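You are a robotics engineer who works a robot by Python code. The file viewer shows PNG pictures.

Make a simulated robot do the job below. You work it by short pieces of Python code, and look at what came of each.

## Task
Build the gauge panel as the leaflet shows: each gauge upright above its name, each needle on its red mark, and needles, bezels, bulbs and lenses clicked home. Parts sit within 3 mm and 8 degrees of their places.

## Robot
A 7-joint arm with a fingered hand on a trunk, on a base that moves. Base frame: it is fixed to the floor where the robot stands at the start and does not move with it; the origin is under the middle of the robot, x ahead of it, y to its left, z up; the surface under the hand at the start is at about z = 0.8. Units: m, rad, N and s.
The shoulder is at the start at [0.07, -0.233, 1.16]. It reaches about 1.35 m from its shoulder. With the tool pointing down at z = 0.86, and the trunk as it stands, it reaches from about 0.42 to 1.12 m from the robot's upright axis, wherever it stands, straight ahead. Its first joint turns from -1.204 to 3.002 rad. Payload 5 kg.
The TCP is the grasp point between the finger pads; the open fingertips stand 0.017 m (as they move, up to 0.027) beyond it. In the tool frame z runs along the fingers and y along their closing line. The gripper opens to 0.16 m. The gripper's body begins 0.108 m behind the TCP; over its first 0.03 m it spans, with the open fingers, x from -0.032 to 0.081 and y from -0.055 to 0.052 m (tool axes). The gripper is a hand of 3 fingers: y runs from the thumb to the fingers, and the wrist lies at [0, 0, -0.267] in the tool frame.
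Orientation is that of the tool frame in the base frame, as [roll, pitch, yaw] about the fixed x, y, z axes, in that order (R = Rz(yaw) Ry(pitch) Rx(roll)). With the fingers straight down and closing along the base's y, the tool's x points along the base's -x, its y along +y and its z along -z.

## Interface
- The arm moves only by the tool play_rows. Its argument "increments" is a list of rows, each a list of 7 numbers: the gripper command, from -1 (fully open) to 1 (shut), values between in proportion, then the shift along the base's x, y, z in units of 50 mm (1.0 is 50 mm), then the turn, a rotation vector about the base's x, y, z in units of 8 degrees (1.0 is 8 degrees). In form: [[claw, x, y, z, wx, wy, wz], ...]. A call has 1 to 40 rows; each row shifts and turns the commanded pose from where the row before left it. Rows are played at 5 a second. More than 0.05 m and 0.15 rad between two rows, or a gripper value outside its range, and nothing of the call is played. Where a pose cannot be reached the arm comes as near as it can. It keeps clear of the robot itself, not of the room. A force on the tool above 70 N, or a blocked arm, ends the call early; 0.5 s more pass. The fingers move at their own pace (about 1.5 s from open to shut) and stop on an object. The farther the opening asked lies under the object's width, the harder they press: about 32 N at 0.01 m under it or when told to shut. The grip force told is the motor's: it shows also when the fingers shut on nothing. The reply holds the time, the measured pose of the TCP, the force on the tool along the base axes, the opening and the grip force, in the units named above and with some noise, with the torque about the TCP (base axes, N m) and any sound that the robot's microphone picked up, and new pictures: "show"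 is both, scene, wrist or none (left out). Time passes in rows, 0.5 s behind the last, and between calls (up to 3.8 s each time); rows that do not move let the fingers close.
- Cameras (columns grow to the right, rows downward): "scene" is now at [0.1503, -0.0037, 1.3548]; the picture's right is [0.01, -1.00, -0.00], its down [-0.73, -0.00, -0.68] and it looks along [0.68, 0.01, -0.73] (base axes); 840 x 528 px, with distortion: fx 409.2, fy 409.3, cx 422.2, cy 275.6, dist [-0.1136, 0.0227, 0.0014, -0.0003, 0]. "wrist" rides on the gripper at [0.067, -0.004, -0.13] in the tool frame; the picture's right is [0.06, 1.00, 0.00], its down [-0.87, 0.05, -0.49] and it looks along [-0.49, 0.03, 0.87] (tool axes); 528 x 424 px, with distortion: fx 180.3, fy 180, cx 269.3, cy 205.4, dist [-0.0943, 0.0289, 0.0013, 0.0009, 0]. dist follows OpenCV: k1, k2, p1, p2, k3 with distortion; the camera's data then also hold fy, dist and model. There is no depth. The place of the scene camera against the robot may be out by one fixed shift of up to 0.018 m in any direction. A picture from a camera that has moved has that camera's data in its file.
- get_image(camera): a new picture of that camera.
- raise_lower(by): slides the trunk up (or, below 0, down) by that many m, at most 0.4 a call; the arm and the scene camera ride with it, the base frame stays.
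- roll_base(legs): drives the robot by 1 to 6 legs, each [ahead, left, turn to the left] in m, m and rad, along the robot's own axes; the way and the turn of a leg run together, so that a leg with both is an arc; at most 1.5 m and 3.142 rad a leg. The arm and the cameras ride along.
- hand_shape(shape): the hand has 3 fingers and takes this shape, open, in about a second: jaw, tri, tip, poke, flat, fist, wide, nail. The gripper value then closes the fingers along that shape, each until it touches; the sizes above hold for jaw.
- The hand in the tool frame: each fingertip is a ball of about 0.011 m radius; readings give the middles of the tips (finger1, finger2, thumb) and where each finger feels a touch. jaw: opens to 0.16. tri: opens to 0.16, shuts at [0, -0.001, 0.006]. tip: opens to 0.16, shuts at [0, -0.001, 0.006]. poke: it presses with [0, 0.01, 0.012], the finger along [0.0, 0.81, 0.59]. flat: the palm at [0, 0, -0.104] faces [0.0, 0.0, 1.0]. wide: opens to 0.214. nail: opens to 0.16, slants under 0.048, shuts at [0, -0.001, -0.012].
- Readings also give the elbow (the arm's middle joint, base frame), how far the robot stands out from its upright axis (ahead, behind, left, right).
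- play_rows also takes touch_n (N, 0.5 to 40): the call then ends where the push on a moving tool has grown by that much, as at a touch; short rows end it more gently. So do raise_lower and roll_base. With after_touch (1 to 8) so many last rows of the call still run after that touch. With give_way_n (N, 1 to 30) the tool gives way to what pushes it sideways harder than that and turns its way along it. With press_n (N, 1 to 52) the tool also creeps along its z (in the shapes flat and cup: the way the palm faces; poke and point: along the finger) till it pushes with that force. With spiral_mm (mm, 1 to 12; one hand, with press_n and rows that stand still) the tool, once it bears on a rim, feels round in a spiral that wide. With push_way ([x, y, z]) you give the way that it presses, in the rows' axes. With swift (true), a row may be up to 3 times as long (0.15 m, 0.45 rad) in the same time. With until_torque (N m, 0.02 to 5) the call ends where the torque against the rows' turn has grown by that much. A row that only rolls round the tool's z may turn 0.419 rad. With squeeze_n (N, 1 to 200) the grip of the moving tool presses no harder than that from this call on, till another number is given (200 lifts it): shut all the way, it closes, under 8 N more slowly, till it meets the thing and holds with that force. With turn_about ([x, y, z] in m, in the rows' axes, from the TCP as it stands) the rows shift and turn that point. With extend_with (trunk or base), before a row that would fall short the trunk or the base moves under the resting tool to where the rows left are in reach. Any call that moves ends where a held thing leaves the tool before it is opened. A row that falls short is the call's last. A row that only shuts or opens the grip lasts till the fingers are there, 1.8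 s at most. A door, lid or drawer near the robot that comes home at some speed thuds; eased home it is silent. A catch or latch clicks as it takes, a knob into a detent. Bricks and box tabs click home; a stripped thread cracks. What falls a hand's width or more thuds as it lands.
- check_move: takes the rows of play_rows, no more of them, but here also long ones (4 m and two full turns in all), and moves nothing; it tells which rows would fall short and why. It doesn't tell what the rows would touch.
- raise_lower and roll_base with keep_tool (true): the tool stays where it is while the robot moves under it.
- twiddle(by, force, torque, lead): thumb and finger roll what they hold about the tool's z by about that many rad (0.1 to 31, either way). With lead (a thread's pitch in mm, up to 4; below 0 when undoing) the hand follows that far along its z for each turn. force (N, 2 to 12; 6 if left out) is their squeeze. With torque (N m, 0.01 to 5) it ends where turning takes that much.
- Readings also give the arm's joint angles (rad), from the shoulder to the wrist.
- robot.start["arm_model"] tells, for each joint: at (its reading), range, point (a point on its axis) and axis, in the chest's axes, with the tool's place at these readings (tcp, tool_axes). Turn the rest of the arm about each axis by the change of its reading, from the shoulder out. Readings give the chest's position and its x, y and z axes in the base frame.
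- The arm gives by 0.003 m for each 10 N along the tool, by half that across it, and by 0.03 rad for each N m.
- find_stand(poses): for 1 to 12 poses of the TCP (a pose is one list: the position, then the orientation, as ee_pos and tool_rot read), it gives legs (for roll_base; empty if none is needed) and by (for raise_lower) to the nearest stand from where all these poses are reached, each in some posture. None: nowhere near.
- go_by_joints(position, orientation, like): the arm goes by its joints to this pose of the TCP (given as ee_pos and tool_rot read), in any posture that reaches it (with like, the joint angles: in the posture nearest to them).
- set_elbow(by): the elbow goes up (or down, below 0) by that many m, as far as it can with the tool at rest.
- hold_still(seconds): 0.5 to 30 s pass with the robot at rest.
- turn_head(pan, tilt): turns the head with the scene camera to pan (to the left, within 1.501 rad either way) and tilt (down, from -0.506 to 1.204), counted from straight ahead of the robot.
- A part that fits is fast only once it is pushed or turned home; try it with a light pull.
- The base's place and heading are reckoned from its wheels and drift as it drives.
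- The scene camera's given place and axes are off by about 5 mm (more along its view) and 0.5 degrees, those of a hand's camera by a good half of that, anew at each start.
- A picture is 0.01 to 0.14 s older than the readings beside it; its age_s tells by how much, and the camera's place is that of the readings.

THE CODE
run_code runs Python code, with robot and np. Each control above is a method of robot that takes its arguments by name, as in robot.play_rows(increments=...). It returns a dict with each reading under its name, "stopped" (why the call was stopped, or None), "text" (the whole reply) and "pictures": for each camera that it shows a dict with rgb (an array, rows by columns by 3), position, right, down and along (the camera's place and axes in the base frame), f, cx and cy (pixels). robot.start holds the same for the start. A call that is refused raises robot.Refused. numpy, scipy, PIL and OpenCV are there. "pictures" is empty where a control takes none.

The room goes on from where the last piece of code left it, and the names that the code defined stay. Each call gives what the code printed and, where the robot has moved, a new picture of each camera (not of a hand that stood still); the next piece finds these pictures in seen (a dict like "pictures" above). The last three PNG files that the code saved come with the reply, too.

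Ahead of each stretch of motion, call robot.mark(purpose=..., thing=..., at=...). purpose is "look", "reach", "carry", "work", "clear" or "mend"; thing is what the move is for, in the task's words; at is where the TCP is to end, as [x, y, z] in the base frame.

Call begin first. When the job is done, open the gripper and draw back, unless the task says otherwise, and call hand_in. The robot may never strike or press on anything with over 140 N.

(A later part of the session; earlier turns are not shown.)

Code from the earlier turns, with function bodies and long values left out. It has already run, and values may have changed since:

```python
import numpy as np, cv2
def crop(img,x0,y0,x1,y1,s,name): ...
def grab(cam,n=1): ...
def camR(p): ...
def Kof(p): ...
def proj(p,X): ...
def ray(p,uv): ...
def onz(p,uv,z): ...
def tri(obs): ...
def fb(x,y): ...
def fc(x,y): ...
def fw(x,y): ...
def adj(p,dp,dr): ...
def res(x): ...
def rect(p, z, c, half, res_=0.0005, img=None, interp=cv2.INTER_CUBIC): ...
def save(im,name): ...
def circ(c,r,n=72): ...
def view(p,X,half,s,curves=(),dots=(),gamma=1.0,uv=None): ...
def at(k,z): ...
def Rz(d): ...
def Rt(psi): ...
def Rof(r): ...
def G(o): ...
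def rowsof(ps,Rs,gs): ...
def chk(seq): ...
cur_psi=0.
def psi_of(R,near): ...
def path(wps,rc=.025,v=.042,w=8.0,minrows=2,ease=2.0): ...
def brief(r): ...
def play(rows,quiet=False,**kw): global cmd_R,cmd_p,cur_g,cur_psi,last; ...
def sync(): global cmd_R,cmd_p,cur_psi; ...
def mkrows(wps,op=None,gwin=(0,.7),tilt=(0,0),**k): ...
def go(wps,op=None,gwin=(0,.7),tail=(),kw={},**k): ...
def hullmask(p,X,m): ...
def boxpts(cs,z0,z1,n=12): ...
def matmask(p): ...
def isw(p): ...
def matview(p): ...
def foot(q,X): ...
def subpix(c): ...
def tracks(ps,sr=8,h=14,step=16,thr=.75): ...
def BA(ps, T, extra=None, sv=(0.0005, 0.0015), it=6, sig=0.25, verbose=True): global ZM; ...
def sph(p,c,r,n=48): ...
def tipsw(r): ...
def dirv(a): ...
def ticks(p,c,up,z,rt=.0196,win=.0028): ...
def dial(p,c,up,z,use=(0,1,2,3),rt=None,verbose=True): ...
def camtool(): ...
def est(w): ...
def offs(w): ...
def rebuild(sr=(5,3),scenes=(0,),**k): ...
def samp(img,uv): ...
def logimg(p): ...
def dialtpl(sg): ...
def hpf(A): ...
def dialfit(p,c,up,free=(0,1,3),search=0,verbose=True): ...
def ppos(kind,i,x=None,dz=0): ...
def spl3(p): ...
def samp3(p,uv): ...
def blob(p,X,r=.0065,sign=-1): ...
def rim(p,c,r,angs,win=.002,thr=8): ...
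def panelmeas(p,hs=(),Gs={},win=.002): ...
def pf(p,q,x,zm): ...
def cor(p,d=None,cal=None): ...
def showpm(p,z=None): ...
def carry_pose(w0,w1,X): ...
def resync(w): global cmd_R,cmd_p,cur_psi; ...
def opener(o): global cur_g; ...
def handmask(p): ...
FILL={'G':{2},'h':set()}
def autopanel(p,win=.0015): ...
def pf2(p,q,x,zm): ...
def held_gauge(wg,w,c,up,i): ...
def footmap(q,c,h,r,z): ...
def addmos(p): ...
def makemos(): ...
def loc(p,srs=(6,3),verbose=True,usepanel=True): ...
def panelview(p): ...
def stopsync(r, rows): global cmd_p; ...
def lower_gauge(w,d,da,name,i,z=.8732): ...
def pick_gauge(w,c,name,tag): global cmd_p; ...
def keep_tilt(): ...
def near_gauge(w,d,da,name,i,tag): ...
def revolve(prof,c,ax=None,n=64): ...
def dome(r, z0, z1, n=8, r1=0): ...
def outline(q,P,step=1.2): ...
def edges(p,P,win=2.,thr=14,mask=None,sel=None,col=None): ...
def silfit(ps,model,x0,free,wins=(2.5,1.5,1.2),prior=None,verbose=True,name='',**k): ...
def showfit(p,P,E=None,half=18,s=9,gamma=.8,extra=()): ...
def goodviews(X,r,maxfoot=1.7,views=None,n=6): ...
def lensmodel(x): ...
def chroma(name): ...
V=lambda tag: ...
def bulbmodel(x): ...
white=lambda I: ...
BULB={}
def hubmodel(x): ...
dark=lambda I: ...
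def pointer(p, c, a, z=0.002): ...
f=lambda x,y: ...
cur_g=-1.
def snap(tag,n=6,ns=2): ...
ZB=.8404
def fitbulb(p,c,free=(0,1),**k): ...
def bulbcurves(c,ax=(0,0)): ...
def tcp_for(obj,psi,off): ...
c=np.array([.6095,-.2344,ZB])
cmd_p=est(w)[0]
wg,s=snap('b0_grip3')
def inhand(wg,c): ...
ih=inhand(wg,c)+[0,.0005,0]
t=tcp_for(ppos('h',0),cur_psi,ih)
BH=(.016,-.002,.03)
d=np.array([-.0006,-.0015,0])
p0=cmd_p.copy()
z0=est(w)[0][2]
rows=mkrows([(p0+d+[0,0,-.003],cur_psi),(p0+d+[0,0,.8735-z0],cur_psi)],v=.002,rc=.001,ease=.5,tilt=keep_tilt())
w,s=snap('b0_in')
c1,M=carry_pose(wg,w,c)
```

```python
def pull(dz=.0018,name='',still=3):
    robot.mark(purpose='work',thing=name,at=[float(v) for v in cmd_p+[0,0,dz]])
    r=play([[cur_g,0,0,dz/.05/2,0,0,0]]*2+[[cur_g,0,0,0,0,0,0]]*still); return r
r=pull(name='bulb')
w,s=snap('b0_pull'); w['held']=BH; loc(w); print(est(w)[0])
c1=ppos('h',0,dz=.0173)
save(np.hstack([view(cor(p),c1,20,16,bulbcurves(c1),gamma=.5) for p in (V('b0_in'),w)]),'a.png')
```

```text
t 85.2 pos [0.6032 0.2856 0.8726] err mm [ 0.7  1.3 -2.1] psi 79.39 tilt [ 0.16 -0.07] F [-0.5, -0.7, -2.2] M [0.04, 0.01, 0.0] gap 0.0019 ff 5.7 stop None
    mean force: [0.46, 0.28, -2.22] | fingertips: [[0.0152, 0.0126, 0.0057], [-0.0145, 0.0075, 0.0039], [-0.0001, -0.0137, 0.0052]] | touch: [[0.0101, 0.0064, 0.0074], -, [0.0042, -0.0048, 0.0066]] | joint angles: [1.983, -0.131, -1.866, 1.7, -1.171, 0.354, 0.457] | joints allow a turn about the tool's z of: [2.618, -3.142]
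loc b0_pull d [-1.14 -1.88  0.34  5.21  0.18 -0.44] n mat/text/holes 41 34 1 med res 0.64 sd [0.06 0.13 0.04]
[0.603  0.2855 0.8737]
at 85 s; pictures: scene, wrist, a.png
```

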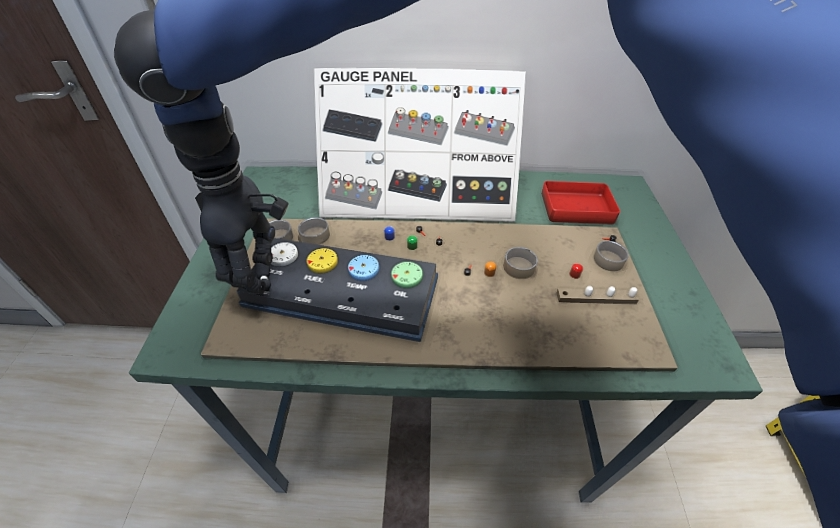

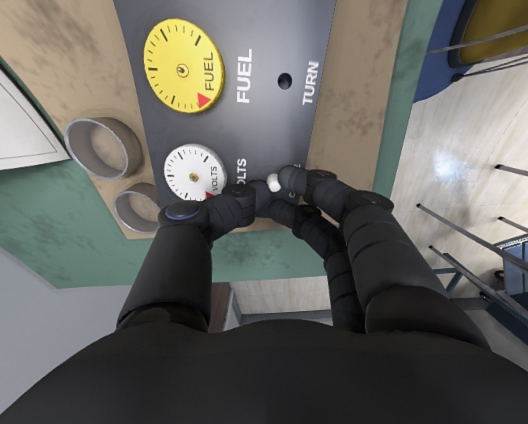

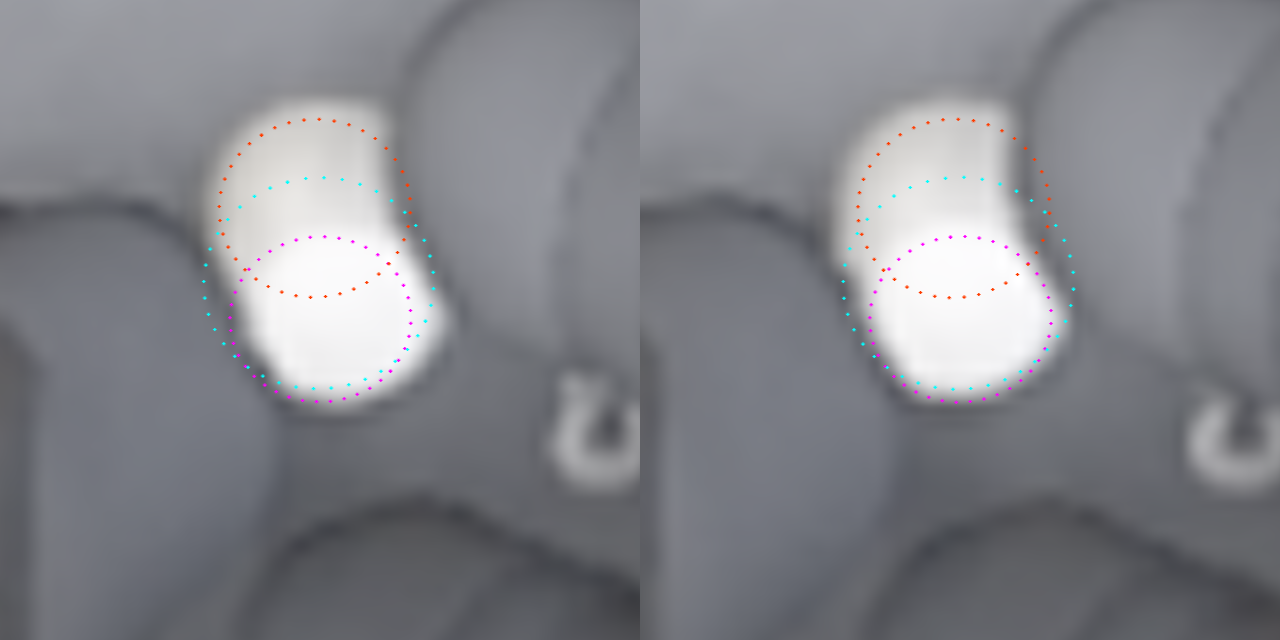

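```python
def fl(v): return [float(a) for a in v]
PIN=(.0077,.0004)
def release(name,o,z=.90):
    robot.mark(purpose='clear',thing=name,at=fl([cmd_p[0],cmd_p[1],z])); return play(opener(o))
def to_bulb(k):
    b=BULB[k][:3]; t=tcp_for(b,80,PIN)
    robot.mark(purpose='reach',thing='bulb',at=fl([t[0],t[1],.843]))
    go([((cmd_p[0],cmd_p[1],.912),cur_psi),((t[0],t[1],.912),80),((t[0],t[1],.864),80)],op=.020,rc=.022,v=.042,ease=2.5,tilt=keep_tilt())
    w,s=snap('b%d_hover'%k); loc(w); return w
def grip_bulb(w,k):
    global cmd_p
    c=np.r_[BULB[k][:2],ZB]; c2,E=fitbulb(w,c); assert np.linalg.norm(c2-c)<.0015
    cmd_p=est(w)[0]; tgt=tcp_for(np.r_[c[:2],.8430],cur_psi,PIN)
    go([(tgt+[0,0,.013],cur_psi),(tgt,cur_psi)],v=.008,rc=.004,tilt=keep_tilt())
    wa,s=snap('b%d_at'%k); loc(wa); o_=inhand(wa,c); print('offset',o_)
    if abs(o_[0]-PIN[0])>.001 or abs(o_[1]-PIN[1])>.0012:
        go([(cmd_p+Rt(cur_psi)@np.r_[o_[:2]-PIN,0],cur_psi)],minrows=1,ease=0,tilt=keep_tilt())
    r=play([[1,0,0,0,0,0,0]],squeeze_n=6)
    wg,s=snap('b%d_grip'%k); loc(wg); print('in hand',inhand(wg,c))
    return wg,c
def showb(ps,cs,name='a.png',hole=None):
    save(np.vstack([np.hstack([view(cor(p),c,20,12,bulbcurves(c)+[circ(c-[0,0,.026],.0035,30)]+([circ(hole,.0045,30)] if hole is not None else []),gamma=.5) for p,c in zip(ps,cs)]),np.hstack([view(cor(p),c,20,12,gamma=.5) for p,c in zip(ps,cs)])]),name)
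release('bulb',.020); FILL['h'].add(0)
w=to_bulb(1); wg,c=grip_bulb(w,1); showb([V('b1_at'),wg],[c,c])
```

```text
t 86.7 pos [0.6036 0.2866 0.8742] err mm [ 1.1  2.3 -0.5] psi 79.39 tilt [ 0.16 -0.07] F [0.2, 0.0, 0.3] M [0.0, 0.02, 0.02] gap 0.0188 ff 0.1 stop None
    mean force: [-0.16, -0.15, -0.65] | fingertips: [[0.0155, 0.0206, 0.0068], [-0.0143, 0.0195, 0.0071], [0.0001, -0.0219, 0.0053]] | joint angles: [1.984, -0.131, -1.866, 1.698, -1.171, 0.354, 0.457] | joints allow a turn about the tool's z of: [2.618, -3.142]
t 90.9 pos [ 0.6118 -0.2666  0.8645] err mm [ 1.1 -0.1  0.5] psi 79.39 tilt [ 0.16 -0.07] F [0.7, 0.0, 0.7] M [-0.02, -0.01, 0.02] gap 0.0194 ff 0.0 stop None
    fingertips: [[0.0155, 0.0206, 0.0068], [-0.0154, 0.0195, 0.0063], [0.0001, -0.0219, 0.0053]] | joint angles: [2.117, 0.834, -2.136, 2.211, -1.244, 0.195, -0.079] | joints allow a turn about the tool's z of: [2.967, -2.967]
loc b1_hover d [-0.57  0.04 -0.19 -0.32  0.87 -0.25] n mat/text/holes 98 0 0 med res 0.27 sd [0.13 0.06 0.07]
bulb [ 608.8  -274.42  840.4     5.93    4.59    4.13   12.16    5.21   14.66] sd [0.12 0.14] n [37] med px 0.26
t 92.3 pos [ 0.6097 -0.266   0.8436] err mm [-1.   0.5  0.6] psi 79.39 tilt [ 0.16 -0.07] F [-0.6, -0.1, 0.2] M [-0.02, 0.03, 0.01] gap 0.0194 ff 0.0 stop None
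    fingertips: [[0.0155, 0.0206, 0.0068], [-0.0154, 0.0195, 0.0063], [0.0001, -0.0219, 0.0053]] | joint angles: [2.094, 0.831, -2.157, 2.213, -1.22, 0.161, -0.075] | joints allow a turn about the tool's z of: [2.967, -2.967]
loc b1_at d [ 0.08 -0.83  0.69 -0.4   2.82 -1.01] n mat/text/holes 96 0 0 med res 0.31 sd [0.14 0.06 0.07]
offset [0.0072 0.0002 0.0031]
t 93.4 pos [ 0.6099 -0.266   0.8438] err mm [-0.8  0.5  0.8] psi 79.39 tilt [ 0.16 -0.07] F [1.3, 0.0, -0.1] M [0.01, -0.02, 0.0] gap 0.0004 ff 6.0 stop None
    mean force: [-0.09, -0.07, 0.19] | fingertips: [[0.0147, 0.0137, 0.0074], [-0.015, 0.01, 0.0063], [0.0007, -0.0132, 0.0046]] | touch: [[0.0109, 0.0062, 0.008], -, [0.0047, -0.0041, 0.0062]] | joint angles: [2.094, 0.831, -2.157, 2.213, -1.22, 0.161, -0.075] | joints allow a turn about the tool's z of: [2.967, -2.967]
loc b1_grip d [-0.07 -0.53  0.59 -0.46  2.82 -0.69] n mat/text/holes 87 0 0 med res 0.33 sd [0.13 0.05 0.06]
in hand [0.0075 0.0002 0.0033]
at 93 s; pictures: scene, wrist, a.png
```

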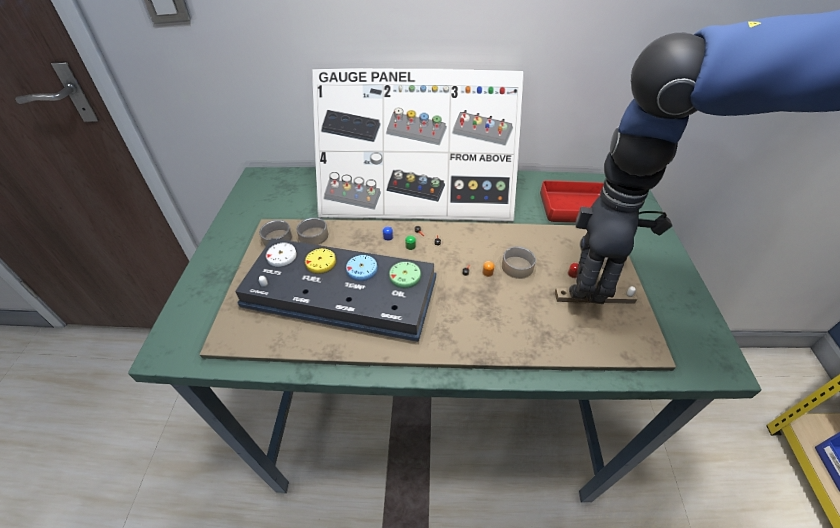

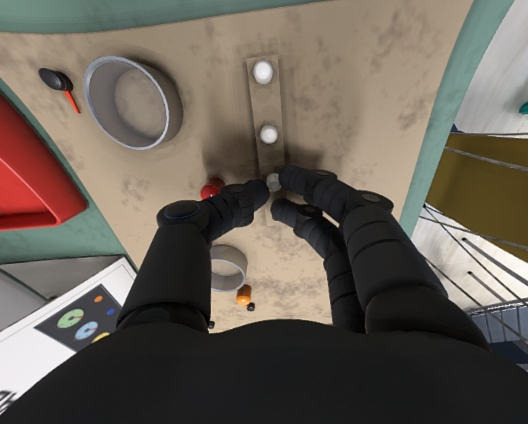

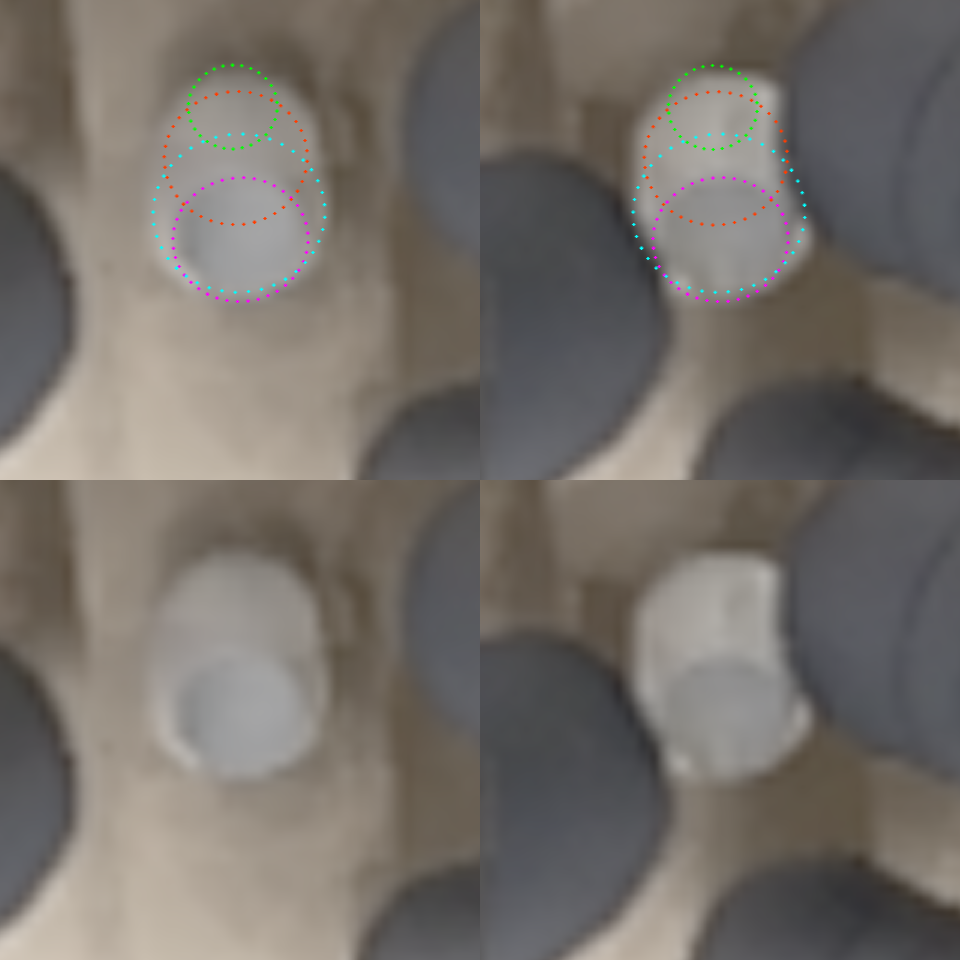

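```python
def carry_bulb(wg,c,i):
    ih=inhand(wg,c)+[0,.0004,0]; t=tcp_for(ppos('h',i),cur_psi,ih)
    robot.mark(purpose='carry',thing='bulb',at=fl([t[0],t[1],.874]))
    lift=[[cur_g,0,0,v/.05,0,0,0] for v in (.004,.008)]
    global cmd_p
    p0=cmd_p.copy(); cmd_p=p0+[0,0,.012]
    rows=lift+mkrows([((p0[0],p0[1],.915),cur_psi),((t[0],t[1],.92),cur_psi),((t[0],t[1],.891),cur_psi)],rc=[.03,.02],v=.04,ease=2.,tilt=keep_tilt()); cmd_p=p0
    play(rows)
    w,s=snap('b%d_over'%i); w['held']=BH; loc(w)
    c1,M=carry_pose(wg,w,c); d=ppos('h',i)-c1-.0004*dirv(cur_psi+90); d[2]=0; print('bulb top',c1,'shift',d*1e3)
    showb([wg,w],[c,c1],hole=ppos('h',i)); return w,c1,d
w,c1,d=carry_bulb(wg,c,1)
```

```text
t 97.5 pos [0.5854 0.2118 0.8913] err mm [-1.1  0.6  0.3] psi 79.39 tilt [ 0.14 -0.18] F [-0.8, 0.0, 0.3] M [0.0, 0.02, 0.0] gap 0.0001 ff 6.2 stop None
    fingertips: [[0.0156, 0.0136, 0.0066], [-0.0154, 0.0066, 0.0049], [-0.0002, -0.0118, 0.0053]] | touch: [[0.0114, 0.0062, 0.0064], -, [0.0053, -0.0044, 0.0083]] | joint angles: [2.016, -0.002, -1.857, 1.873, -1.168, 0.335, 0.494] | joints allow a turn about the tool's z of: [2.443, -3.665]
loc b1_over d [-1.01 -0.51 -0.1   3.44 -0.6  -0.33] n mat/text/holes 59 41 1 med res 0.71 sd [0.08 0.16 0.05]
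bulb top [0.5838 0.2035 0.888 ] shift [1.1453 0.3777 0.    ]
at 98 s; pictures: scene, wrist, a.png
```

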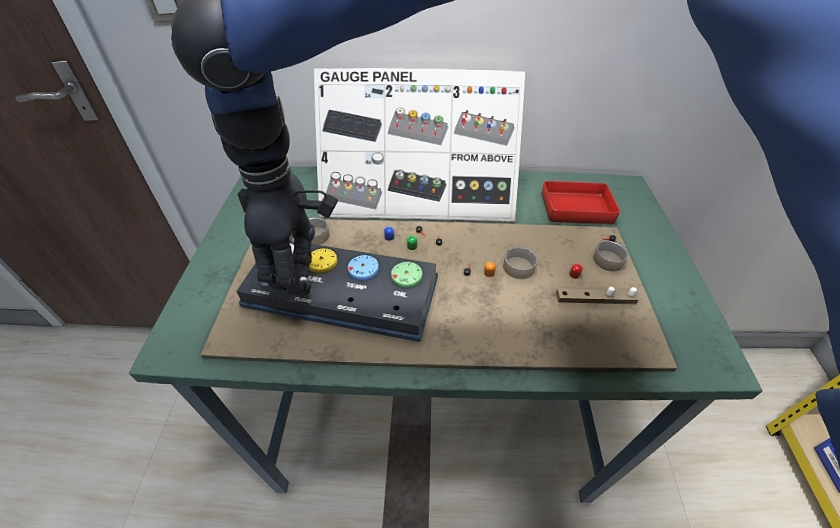

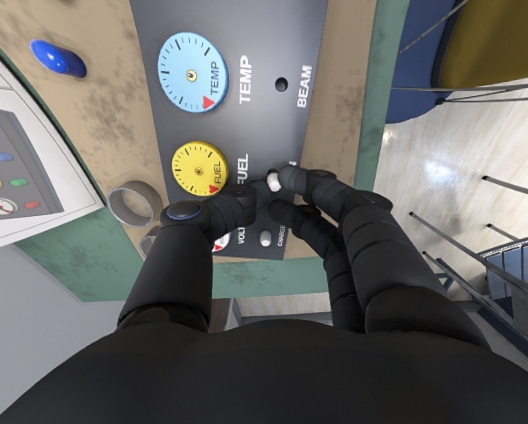

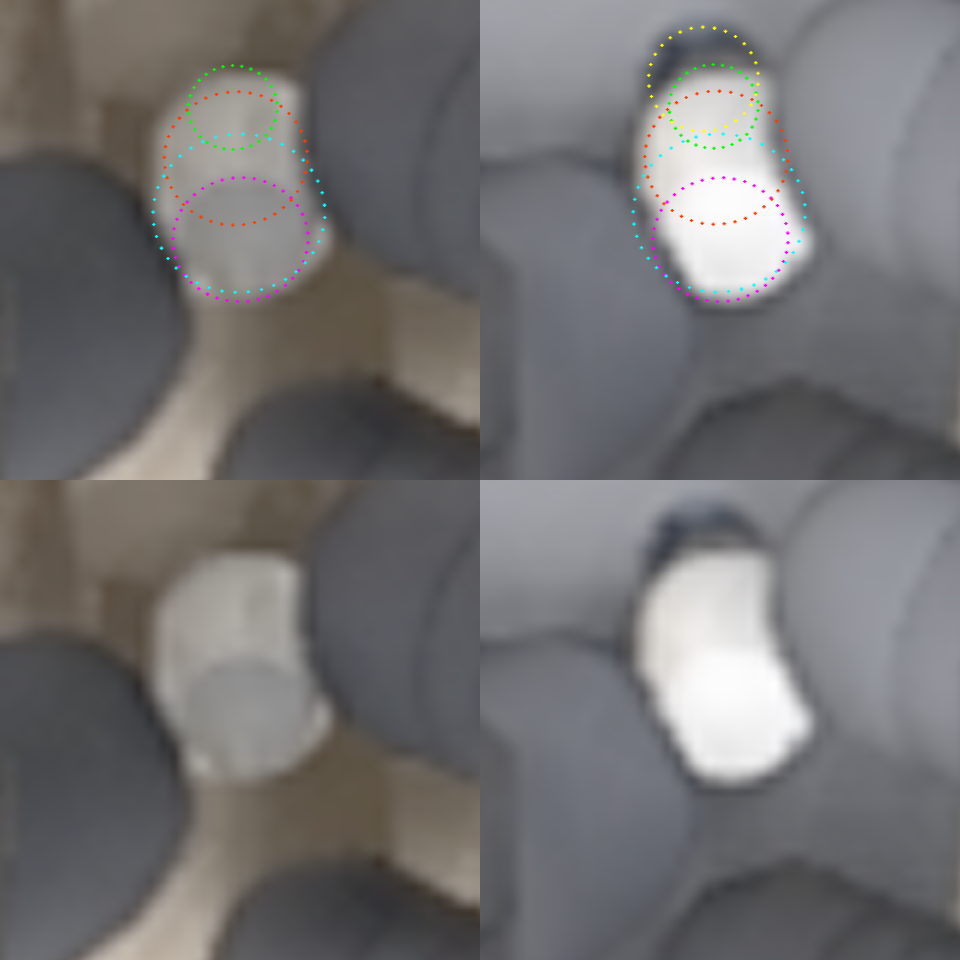

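```python
def insert_bulb(w,c1,d,i):
    p0=cmd_p.copy(); dz=.8707-c1[2]
    robot.mark(purpose='work',thing='bulb',at=fl(p0+d+[0,0,dz]))
    rows=mkrows([(p0+d+[0,0,-.003],cur_psi),(p0+d+[0,0,dz],cur_psi)],v=.0022,rc=.001,ease=.5,tilt=keep_tilt())
    r=play(rows,touch_n=4.5); return r
r=insert_bulb(w,c1,d,1)
if 'snap' in r['text'] and not r['stopped']: r=pull(name='bulb')
w,s=snap('b1_in'); w['held']=BH; loc(w); print(est(w)[0]); showb([w],[ppos('h',1,dz=.0173)])
```

```text
t 99.7 pos [0.5865 0.2131 0.8745] err mm [-1.1  1.5  0.8] psi 79.39 tilt [ 0.14 -0.18] F [0.4, -0.1, -0.8] M [0.01, -0.01, -0.02] gap 0.0001 ff 6.0 stop None
    fingertips: [[0.0156, 0.0136, 0.0066], [-0.0154, 0.0066, 0.0049], [-0.0002, -0.0118, 0.0053]] | touch: [[0.011, 0.0064, 0.0068], -, [0.0053, -0.0046, 0.008]] | joint angles: [1.995, -0.007, -1.869, 1.871, -1.161, 0.312, 0.494] | joints allow a turn about the tool's z of: [2.443, -3.665]
loc b1_in d [-0.53  0.07 -0.77  3.49 -1.05  0.4 ] n mat/text/holes 55 44 1 med res 0.82 sd [0.07 0.15 0.04]
[0.5865 0.2116 0.875 ]
at 100 s; pictures: scene, wrist, a.png
```

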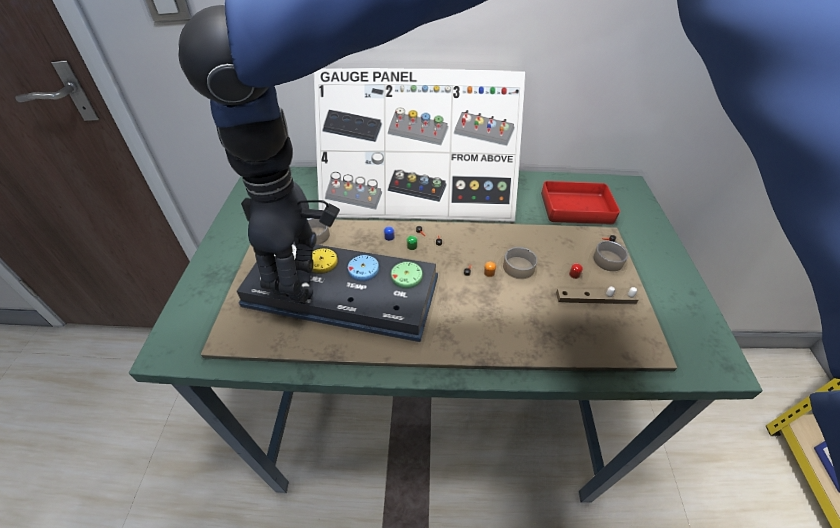

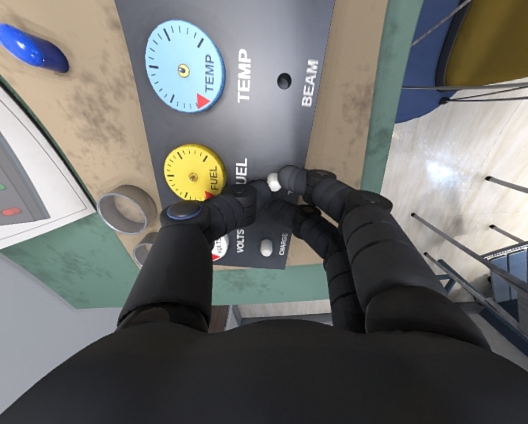

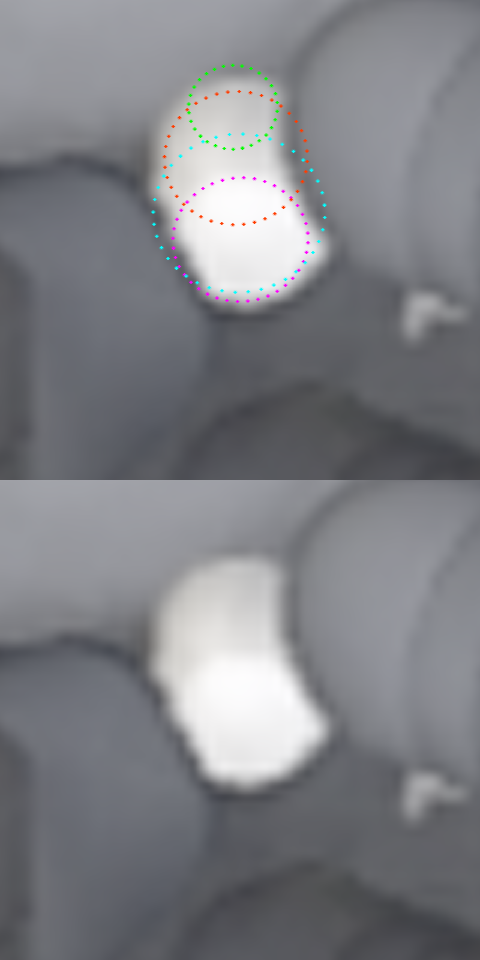

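```python
r=play([[cur_g,0,0,-.0007/.05,0,0,0]]*3,touch_n=5)
w,s=snap('b1_in2'); w['held']=BH; loc(w); print(est(w)[0]); showb([V('b1_in'),w],[ppos('h',1,dz=.0173)]*2)
```

```text
t 100.6 pos [0.5881 0.212  0.874 ] err mm [0.5 0.4 2.4] psi 79.39 tilt [ 0.16 -0.07] F [0.2, 0.3, 2.9] M [0.02, -0.01, 0.01] gap 0.0001 ff 6.5 stop None
    fingertips: [[0.0156, 0.0136, 0.0066], [-0.0154, 0.0066, 0.0049], [-0.0003, -0.0122, 0.0045]] | touch: [[0.0104, 0.0059, 0.007], -, [0.0048, -0.0053, 0.009]] | joint angles: [2.004, -0.009, -1.878, 1.871, -1.148, 0.316, 0.494] | joints allow a turn about the tool's z of: [2.443, -3.665] | heard: snap
loc b1_in2 d [ 0.29  0.04  0.1   3.65 -2.56 -0.75] n mat/text/holes 52 44 1 med res 0.78 sd [0.07 0.13 0.04]
[0.587  0.2119 0.8739]
at 101 s; pictures: scene, wrist, a.png
```

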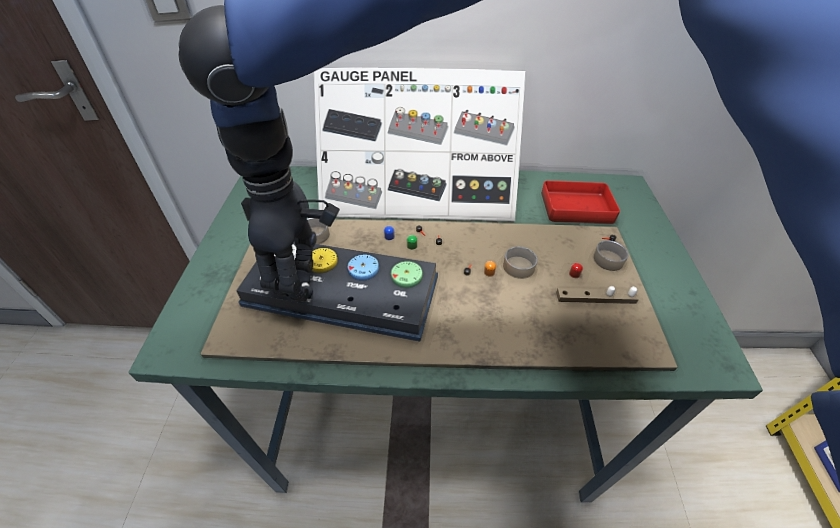

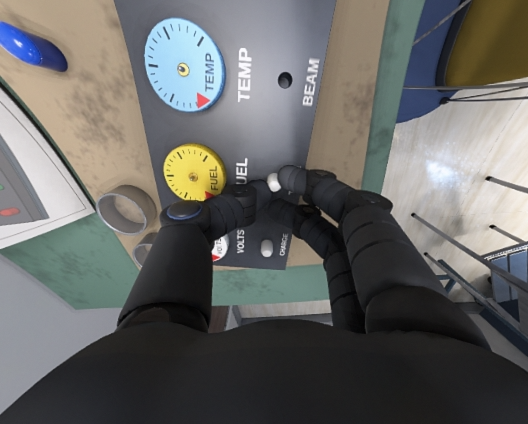

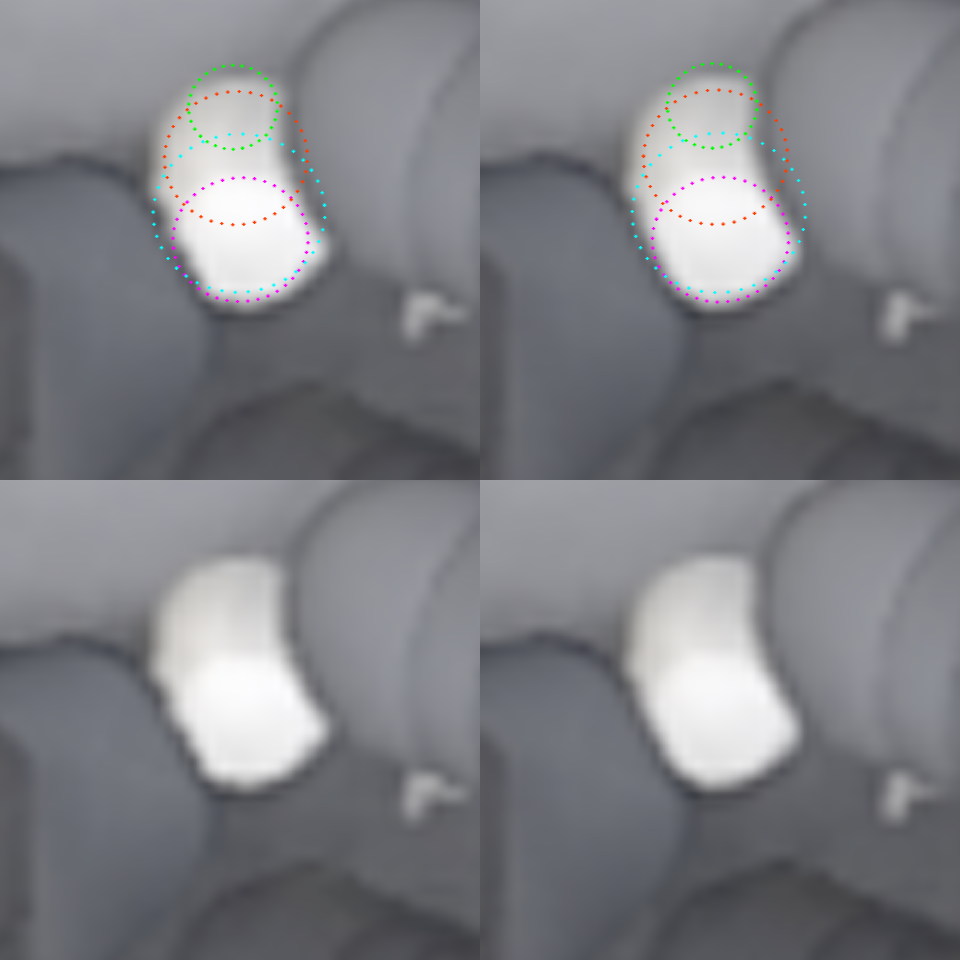

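```python
r=pull(.0022,'bulb')
assert r['mean force'][2]<-1.2
release('bulb',.020); FILL['h'].add(1)
def grip_bulb(w,k):
    global cmd_p
    c=np.r_[BULB[k][:2],ZB]; c2,E=fitbulb(w,c); assert np.linalg.norm(c2-c)<.0015
    c[:2]=(c[:2]+c2[:2])/2
    cmd_p=est(w)[0]; tgt=tcp_for(np.r_[c[:2],.8425],cur_psi,PIN)
    go([(tgt+[0,0,.013],cur_psi),(tgt,cur_psi)],v=.008,rc=.004,tilt=keep_tilt())
    wa,s=snap('b%d_at'%k); loc(wa); o_=inhand(wa,c); print('offset',o_)
    if abs(o_[0]-PIN[0])>.001 or abs(o_[1]-PIN[1])>.0012:
        go([(cmd_p+Rt(cur_psi)@np.r_[o_[:2]-PIN,0],cur_psi)],minrows=1,ease=0,tilt=keep_tilt())
    r=play([[1,0,0,0,0,0,0]],squeeze_n=6)
    wg,s=snap('b%d_grip'%k); loc(wg); print('in hand',inhand(wg,c))
    return wg,c
w=to_bulb(2); wg,c=grip_bulb(w,2); showb([V('b2_at'),wg],[c,c])
```

```text
t 101.6 pos [0.5875 0.2129 0.875 ] err mm [-0.1  1.3  1.2] psi 79.39 tilt [ 0.16 -0.07] F [-0.7, -0.4, -2.0] M [-0.02, -0.01, -0.02] gap 0.0004 ff 6.0 stop None
    mean force: [-1.12, -0.73, -1.73] | fingertips: [[0.0147, 0.014, 0.0078], [-0.0154, 0.0066, 0.0049], [-0.0003, -0.0122, 0.0045]] | touch: [[0.0111, 0.0068, 0.008], -, [0.0054, -0.0038, 0.0074]] | joint angles: [2.004, -0.009, -1.878, 1.869, -1.15, 0.318, 0.494] | joints allow a turn about the tool's z of: [2.443, -3.665]
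t 102.8 pos [0.5885 0.2113 0.8749] err mm [ 0.9 -0.3  1.1] psi 79.39 tilt [ 0.16 -0.07] F [0.1, -0.6, 0.0] M [0.0, 0.0, 0.01] gap 0.0194 ff 0.1 stop None
    mean force: [-0.21, -0.49, -0.75] | fingertips: [[0.0138, 0.0213, 0.0068], [-0.0145, 0.0202, 0.0061], [-0.0007, -0.0218, 0.0051]] | joint angles: [2.004, -0.009, -1.878, 1.869, -1.15, 0.319, 0.492] | joints allow a turn about the tool's z of: [2.443, -3.665]
t 107.3 pos [ 0.6098 -0.3036  0.8633] err mm [ 0.1  2.8 -0.7] psi 79.39 tilt [ 0.16 -0.07] F [0.5, -0.2, 0.1] M [0.0, 0.01, -0.01] gap 0.0194 ff 0.1 stop None
    fingertips: [[0.0138, 0.0213, 0.0068], [-0.0145, 0.0202, 0.0061], [-0.0007, -0.0218, 0.0051]] | joint angles: [2.152, 0.901, -2.178, 2.213, -1.257, 0.194, -0.15] | joints allow a turn about the tool's z of: [3.142, -2.793]
loc b2_hover d [-0.98 -0.96 -0.1   0.86  1.65 -1.96] n mat/text/holes 82 0 0 med res 0.26 sd [0.19 0.08 0.09]
bulb [ 607.93 -313.97  840.4     5.93    4.59    4.13   12.16    5.21   14.66] sd [0.19 0.17] n [37] med px 0.36
t 108.5 pos [ 0.6117 -0.3067  0.8423] err mm [ 2.  -0.3 -0.2] psi 79.39 tilt [ 0.16 -0.07] F [0.2, 0.1, 0.3] M [0.02, 0.03, 0.0] gap 0.0194 ff 0.0 stop None
    fingertips: [[0.0138, 0.0213, 0.0068], [-0.0145, 0.0202, 0.0061], [-0.0007, -0.0218, 0.0051]] | joint angles: [2.117, 0.901, -2.185, 2.204, -1.241, 0.159, -0.157] | joints allow a turn about the tool's z of: [3.142, -2.793]
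loc b2_at d [-0.21 -0.09  1.25 -0.27  0.83  1.68] n mat/text/holes 80 0 0 med res 0.27 sd [0.17 0.07 0.08]
offset [0.0082 0.0003 0.0029]
t 109.6 pos [ 0.6118 -0.3066  0.8424] err mm [ 2.1 -0.2 -0.1] psi 79.39 tilt [ 0.16 -0.07] F [-1.5, -0.2, 0.2] M [-0.01, 0.05, -0.01] gap 0.0018 ff 6.0 stop None
    mean force: [-0.47, -0.15, 0.42] | fingertips: [[0.0144, 0.0137, 0.0073], [-0.0152, 0.0094, 0.0058], [-0.0004, -0.0127, 0.0055]] | touch: [[0.0098, 0.0077, 0.0111], -, [0.0047, -0.0039, 0.0073]] | joint angles: [2.115, 0.901, -2.183, 2.204, -1.241, 0.161, -0.157] | joints allow a turn about the tool's z of: [3.142, -2.793]
loc b2_grip d [ 0.65 -0.71  1.02 -0.33  1.32  2.01] n mat/text/holes 67 0 0 med res 0.30 sd [0.19 0.07 0.09]
in hand [0.0079 0.0013 0.0027]
at 110 s; pictures: scene, wrist, a.png
```

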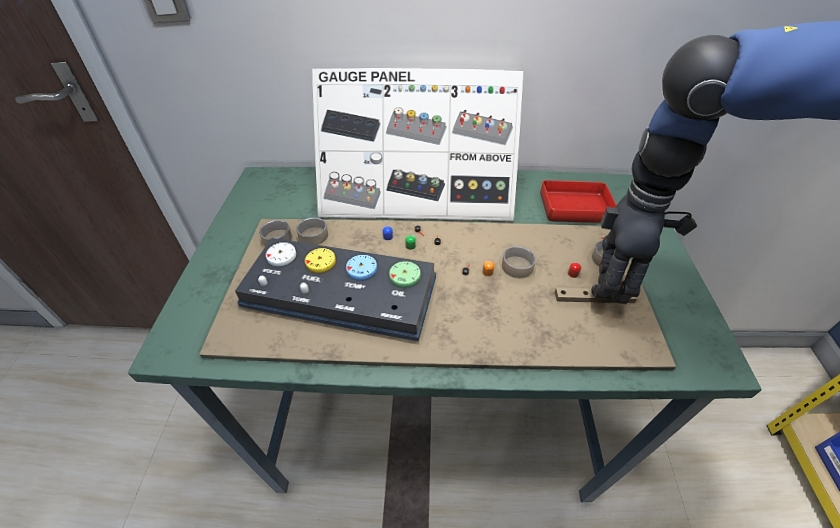

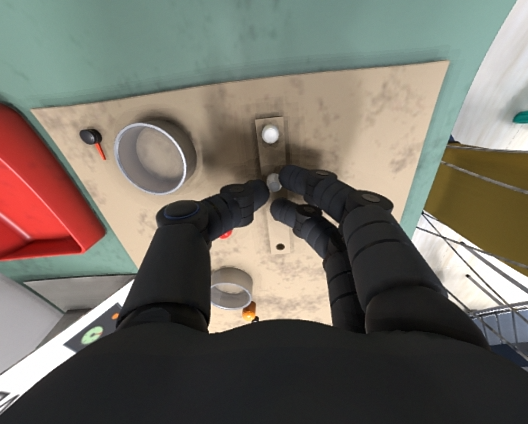

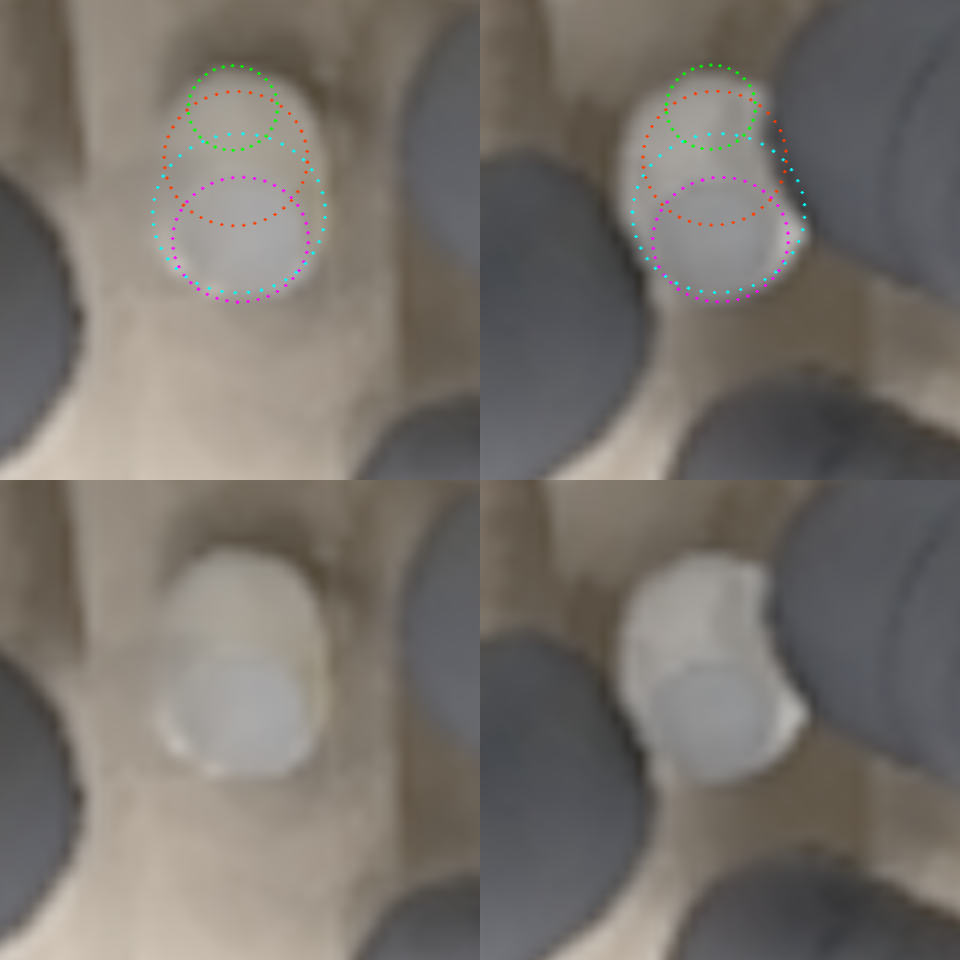

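```python
def heldbulb(w,c1):
    sel=lambda a,n,x: (n[1]<-.15 and n[0]<.25) or (n[1]>.35 and n[0]>-.25)
    x,E=silfit([w],lambda x:revolve([(.0048,0),(.0062,-.004),(.0062,-.0125),(.0054,-.0165)],x[:3]),c1,(0,1),name='held',col=lambda I:I.mean(-1),thr=25,sel=sel,wins=(2,1.5))
    return x
for tag,i in (('b0_over',0),('b1_over',1)):
    p=V(tag); g_=V('b0_grip3' if i==0 else 'b1_grip'); c_=np.r_[(.6095,-.2344) if i==0 else BULB[1][:2],ZB]; c1_,_=carry_pose(g_,p,c_); x=heldbulb(p,c1_); print(inhand(p,c1_),inhand(p,x))
def carry_bulb(wg,c,i):
    global cmd_p
    t=tcp_for(ppos('h',i),cur_psi,(.0077,.0009))
    robot.mark(purpose='carry',thing='bulb',at=fl([t[0],t[1],.874]))
    lift=[[cur_g,0,0,v/.05,0,0,0] for v in (.004,.008)]
    p0=cmd_p.copy(); cmd_p=p0+[0,0,.012]
    rows=lift+mkrows([((p0[0],p0[1],.915),cur_psi),((t[0],t[1],.92),cur_psi),((t[0],t[1],.891),cur_psi)],rc=[.03,.02],v=.04,ease=2.,tilt=keep_tilt()); cmd_p=p0
    play(rows)
    w,s=snap('b%d_over'%i); w['held']=BH; loc(w)
    c1,M=carry_pose(wg,w,c); c2=heldbulb(w,c1); d=ppos('h',i)-c2; d[2]=0; print('bulb top',c1,c2,inhand(w,c2),'shift',d*1e3)
    showb([wg,w],[c,c2],hole=ppos('h',i)); return w,c2,d
w,c1,d=carry_bulb(wg,c,2)
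```

```text
held [601.32 280.04 888.97] sd [0.28 0.13] n [19] med px 0.24
[0.0081 0.0006 0.0025] [0.0078 0.0009 0.0025]
held [583.26 202.91 888.02] sd [0.2  0.11] n [18] med px 0.15
[0.0076 0.0003 0.0033] [0.0083 0.0008 0.0033]
t 113.5 pos [0.5728 0.1373 0.8915] err mm [2.1 0.2 0.5] psi 79.39 tilt [ 0.16 -0.07] F [0.2, -0.4, -0.3] M [0.01, -0.03, 0.02] gap 0.0021 ff 6.5 stop None
    fingertips: [[0.0144, 0.0137, 0.0073], [-0.0155, 0.0077, 0.0049], [-0.0002, -0.0122, 0.0036]] | touch: [[0.0109, 0.0063, 0.0075], -, [0.0051, -0.0045, 0.0057]] | joint angles: [2.032, 0.122, -1.871, 2.019, -1.159, 0.304, 0.506] | joints allow a turn about the tool's z of: [2.443, -3.665]
loc b2_over d [-1.45 -1.48 -0.08  0.78 -3.01  2.93] n mat/text/holes 42 36 1 med res 0.75 sd [0.13 0.09 0.12]
held [568.67 129.31 887.76] sd [0.27 0.16] n [18] med px 0.23
bulb top [0.5682 0.1293 0.8878] [0.5687 0.1293 0.8878] [0.0078 0.0008 0.0028] shift [-0.1592  0.3429  0.    ]
at 114 s; pictures: scene, wrist, a.png
```

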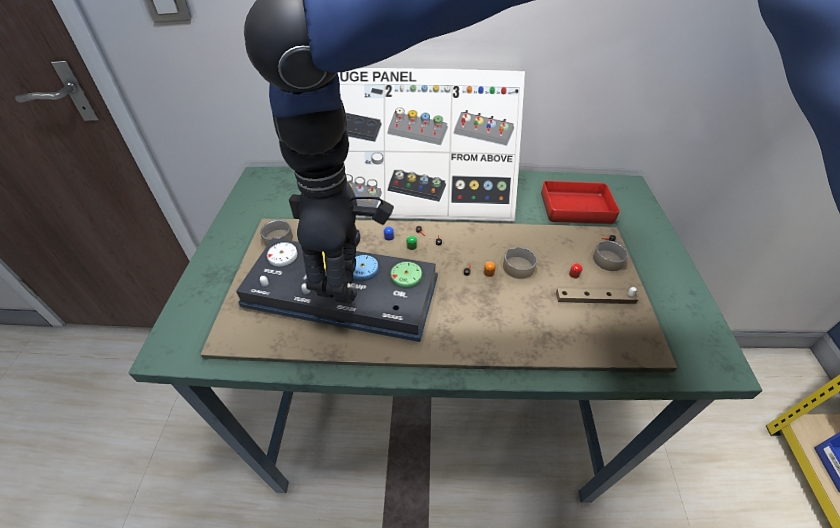

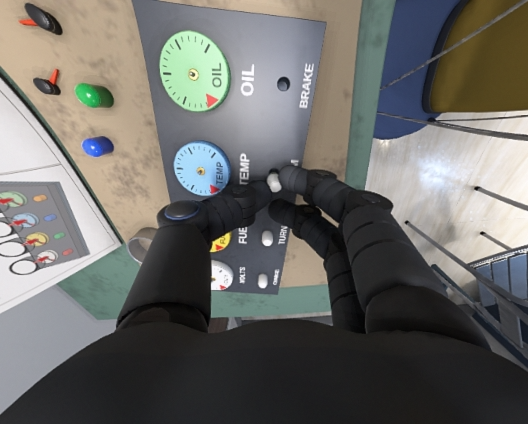

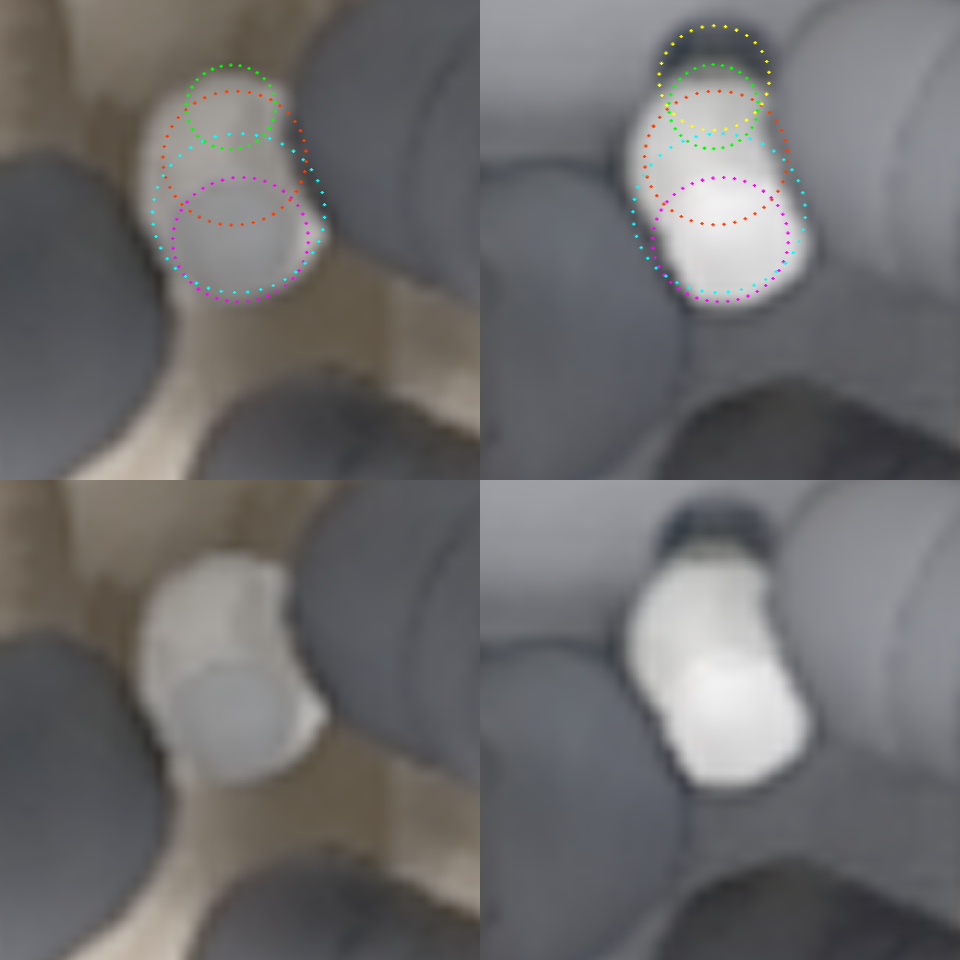

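```python
def insert_bulb(w,c1,d,i):
    p0=cmd_p.copy(); dz=.8692-c1[2]
    robot.mark(purpose='work',thing='bulb',at=fl(p0+d+[0,0,dz]))
    rows=mkrows([(p0+d+[0,0,-.003],cur_psi),(p0+d+[0,0,dz],cur_psi)],v=.0022,rc=.001,ease=1,tilt=keep_tilt())
    r=play(rows,touch_n=6); return r
def checkpull(r,name,want=2.2):
    dz=(max(r['wrist_force'][2],0)+want)/2200
    r=pull(float(np.clip(dz,.0015,.004)),name); return r['mean force'][2]
r=insert_bulb(w,c1,d,2)
assert 'snap' in r['text'] and not r['stopped']
f=checkpull(r,'bulb'); assert f<-1.1
release('bulb',.020); FILL['h'].add(2)
w=to_bulb(3); wg,c=grip_bulb(w,3); showb([V('b3_at'),wg],[c,c])
```

```text
t 116.4 pos [0.5718 0.1363 0.8741] err mm [ 1.2 -1.1  1.7] psi 79.39 tilt [ 0.16 -0.07] F [-0.6, -0.6, 2.1] M [-0.03, -0.01, 0.0] gap 0.0012 ff 5.6 stop None
    fingertips: [[0.0146, 0.0134, 0.007], [-0.0155, 0.0077, 0.0049], [-0.0004, -0.0127, 0.0049]] | touch: [[0.0113, 0.0061, 0.007], -, [0.0049, -0.0047, 0.0073]] | joint angles: [2.016, 0.115, -1.892, 2.021, -1.141, 0.279, 0.51] | joints allow a turn about the tool's z of: [2.443, -3.665]
Traceback (most recent call last):
  File "code56", line 11, in <module>
    assert 'snap' in r['text'] and not r['stopped']
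           ^^^^^^^^^^^^^^^^^^^^^^^^^^^^^^^^^^^^^^^^
AssertionError
at 116 s; pictures: scene, wrist
```

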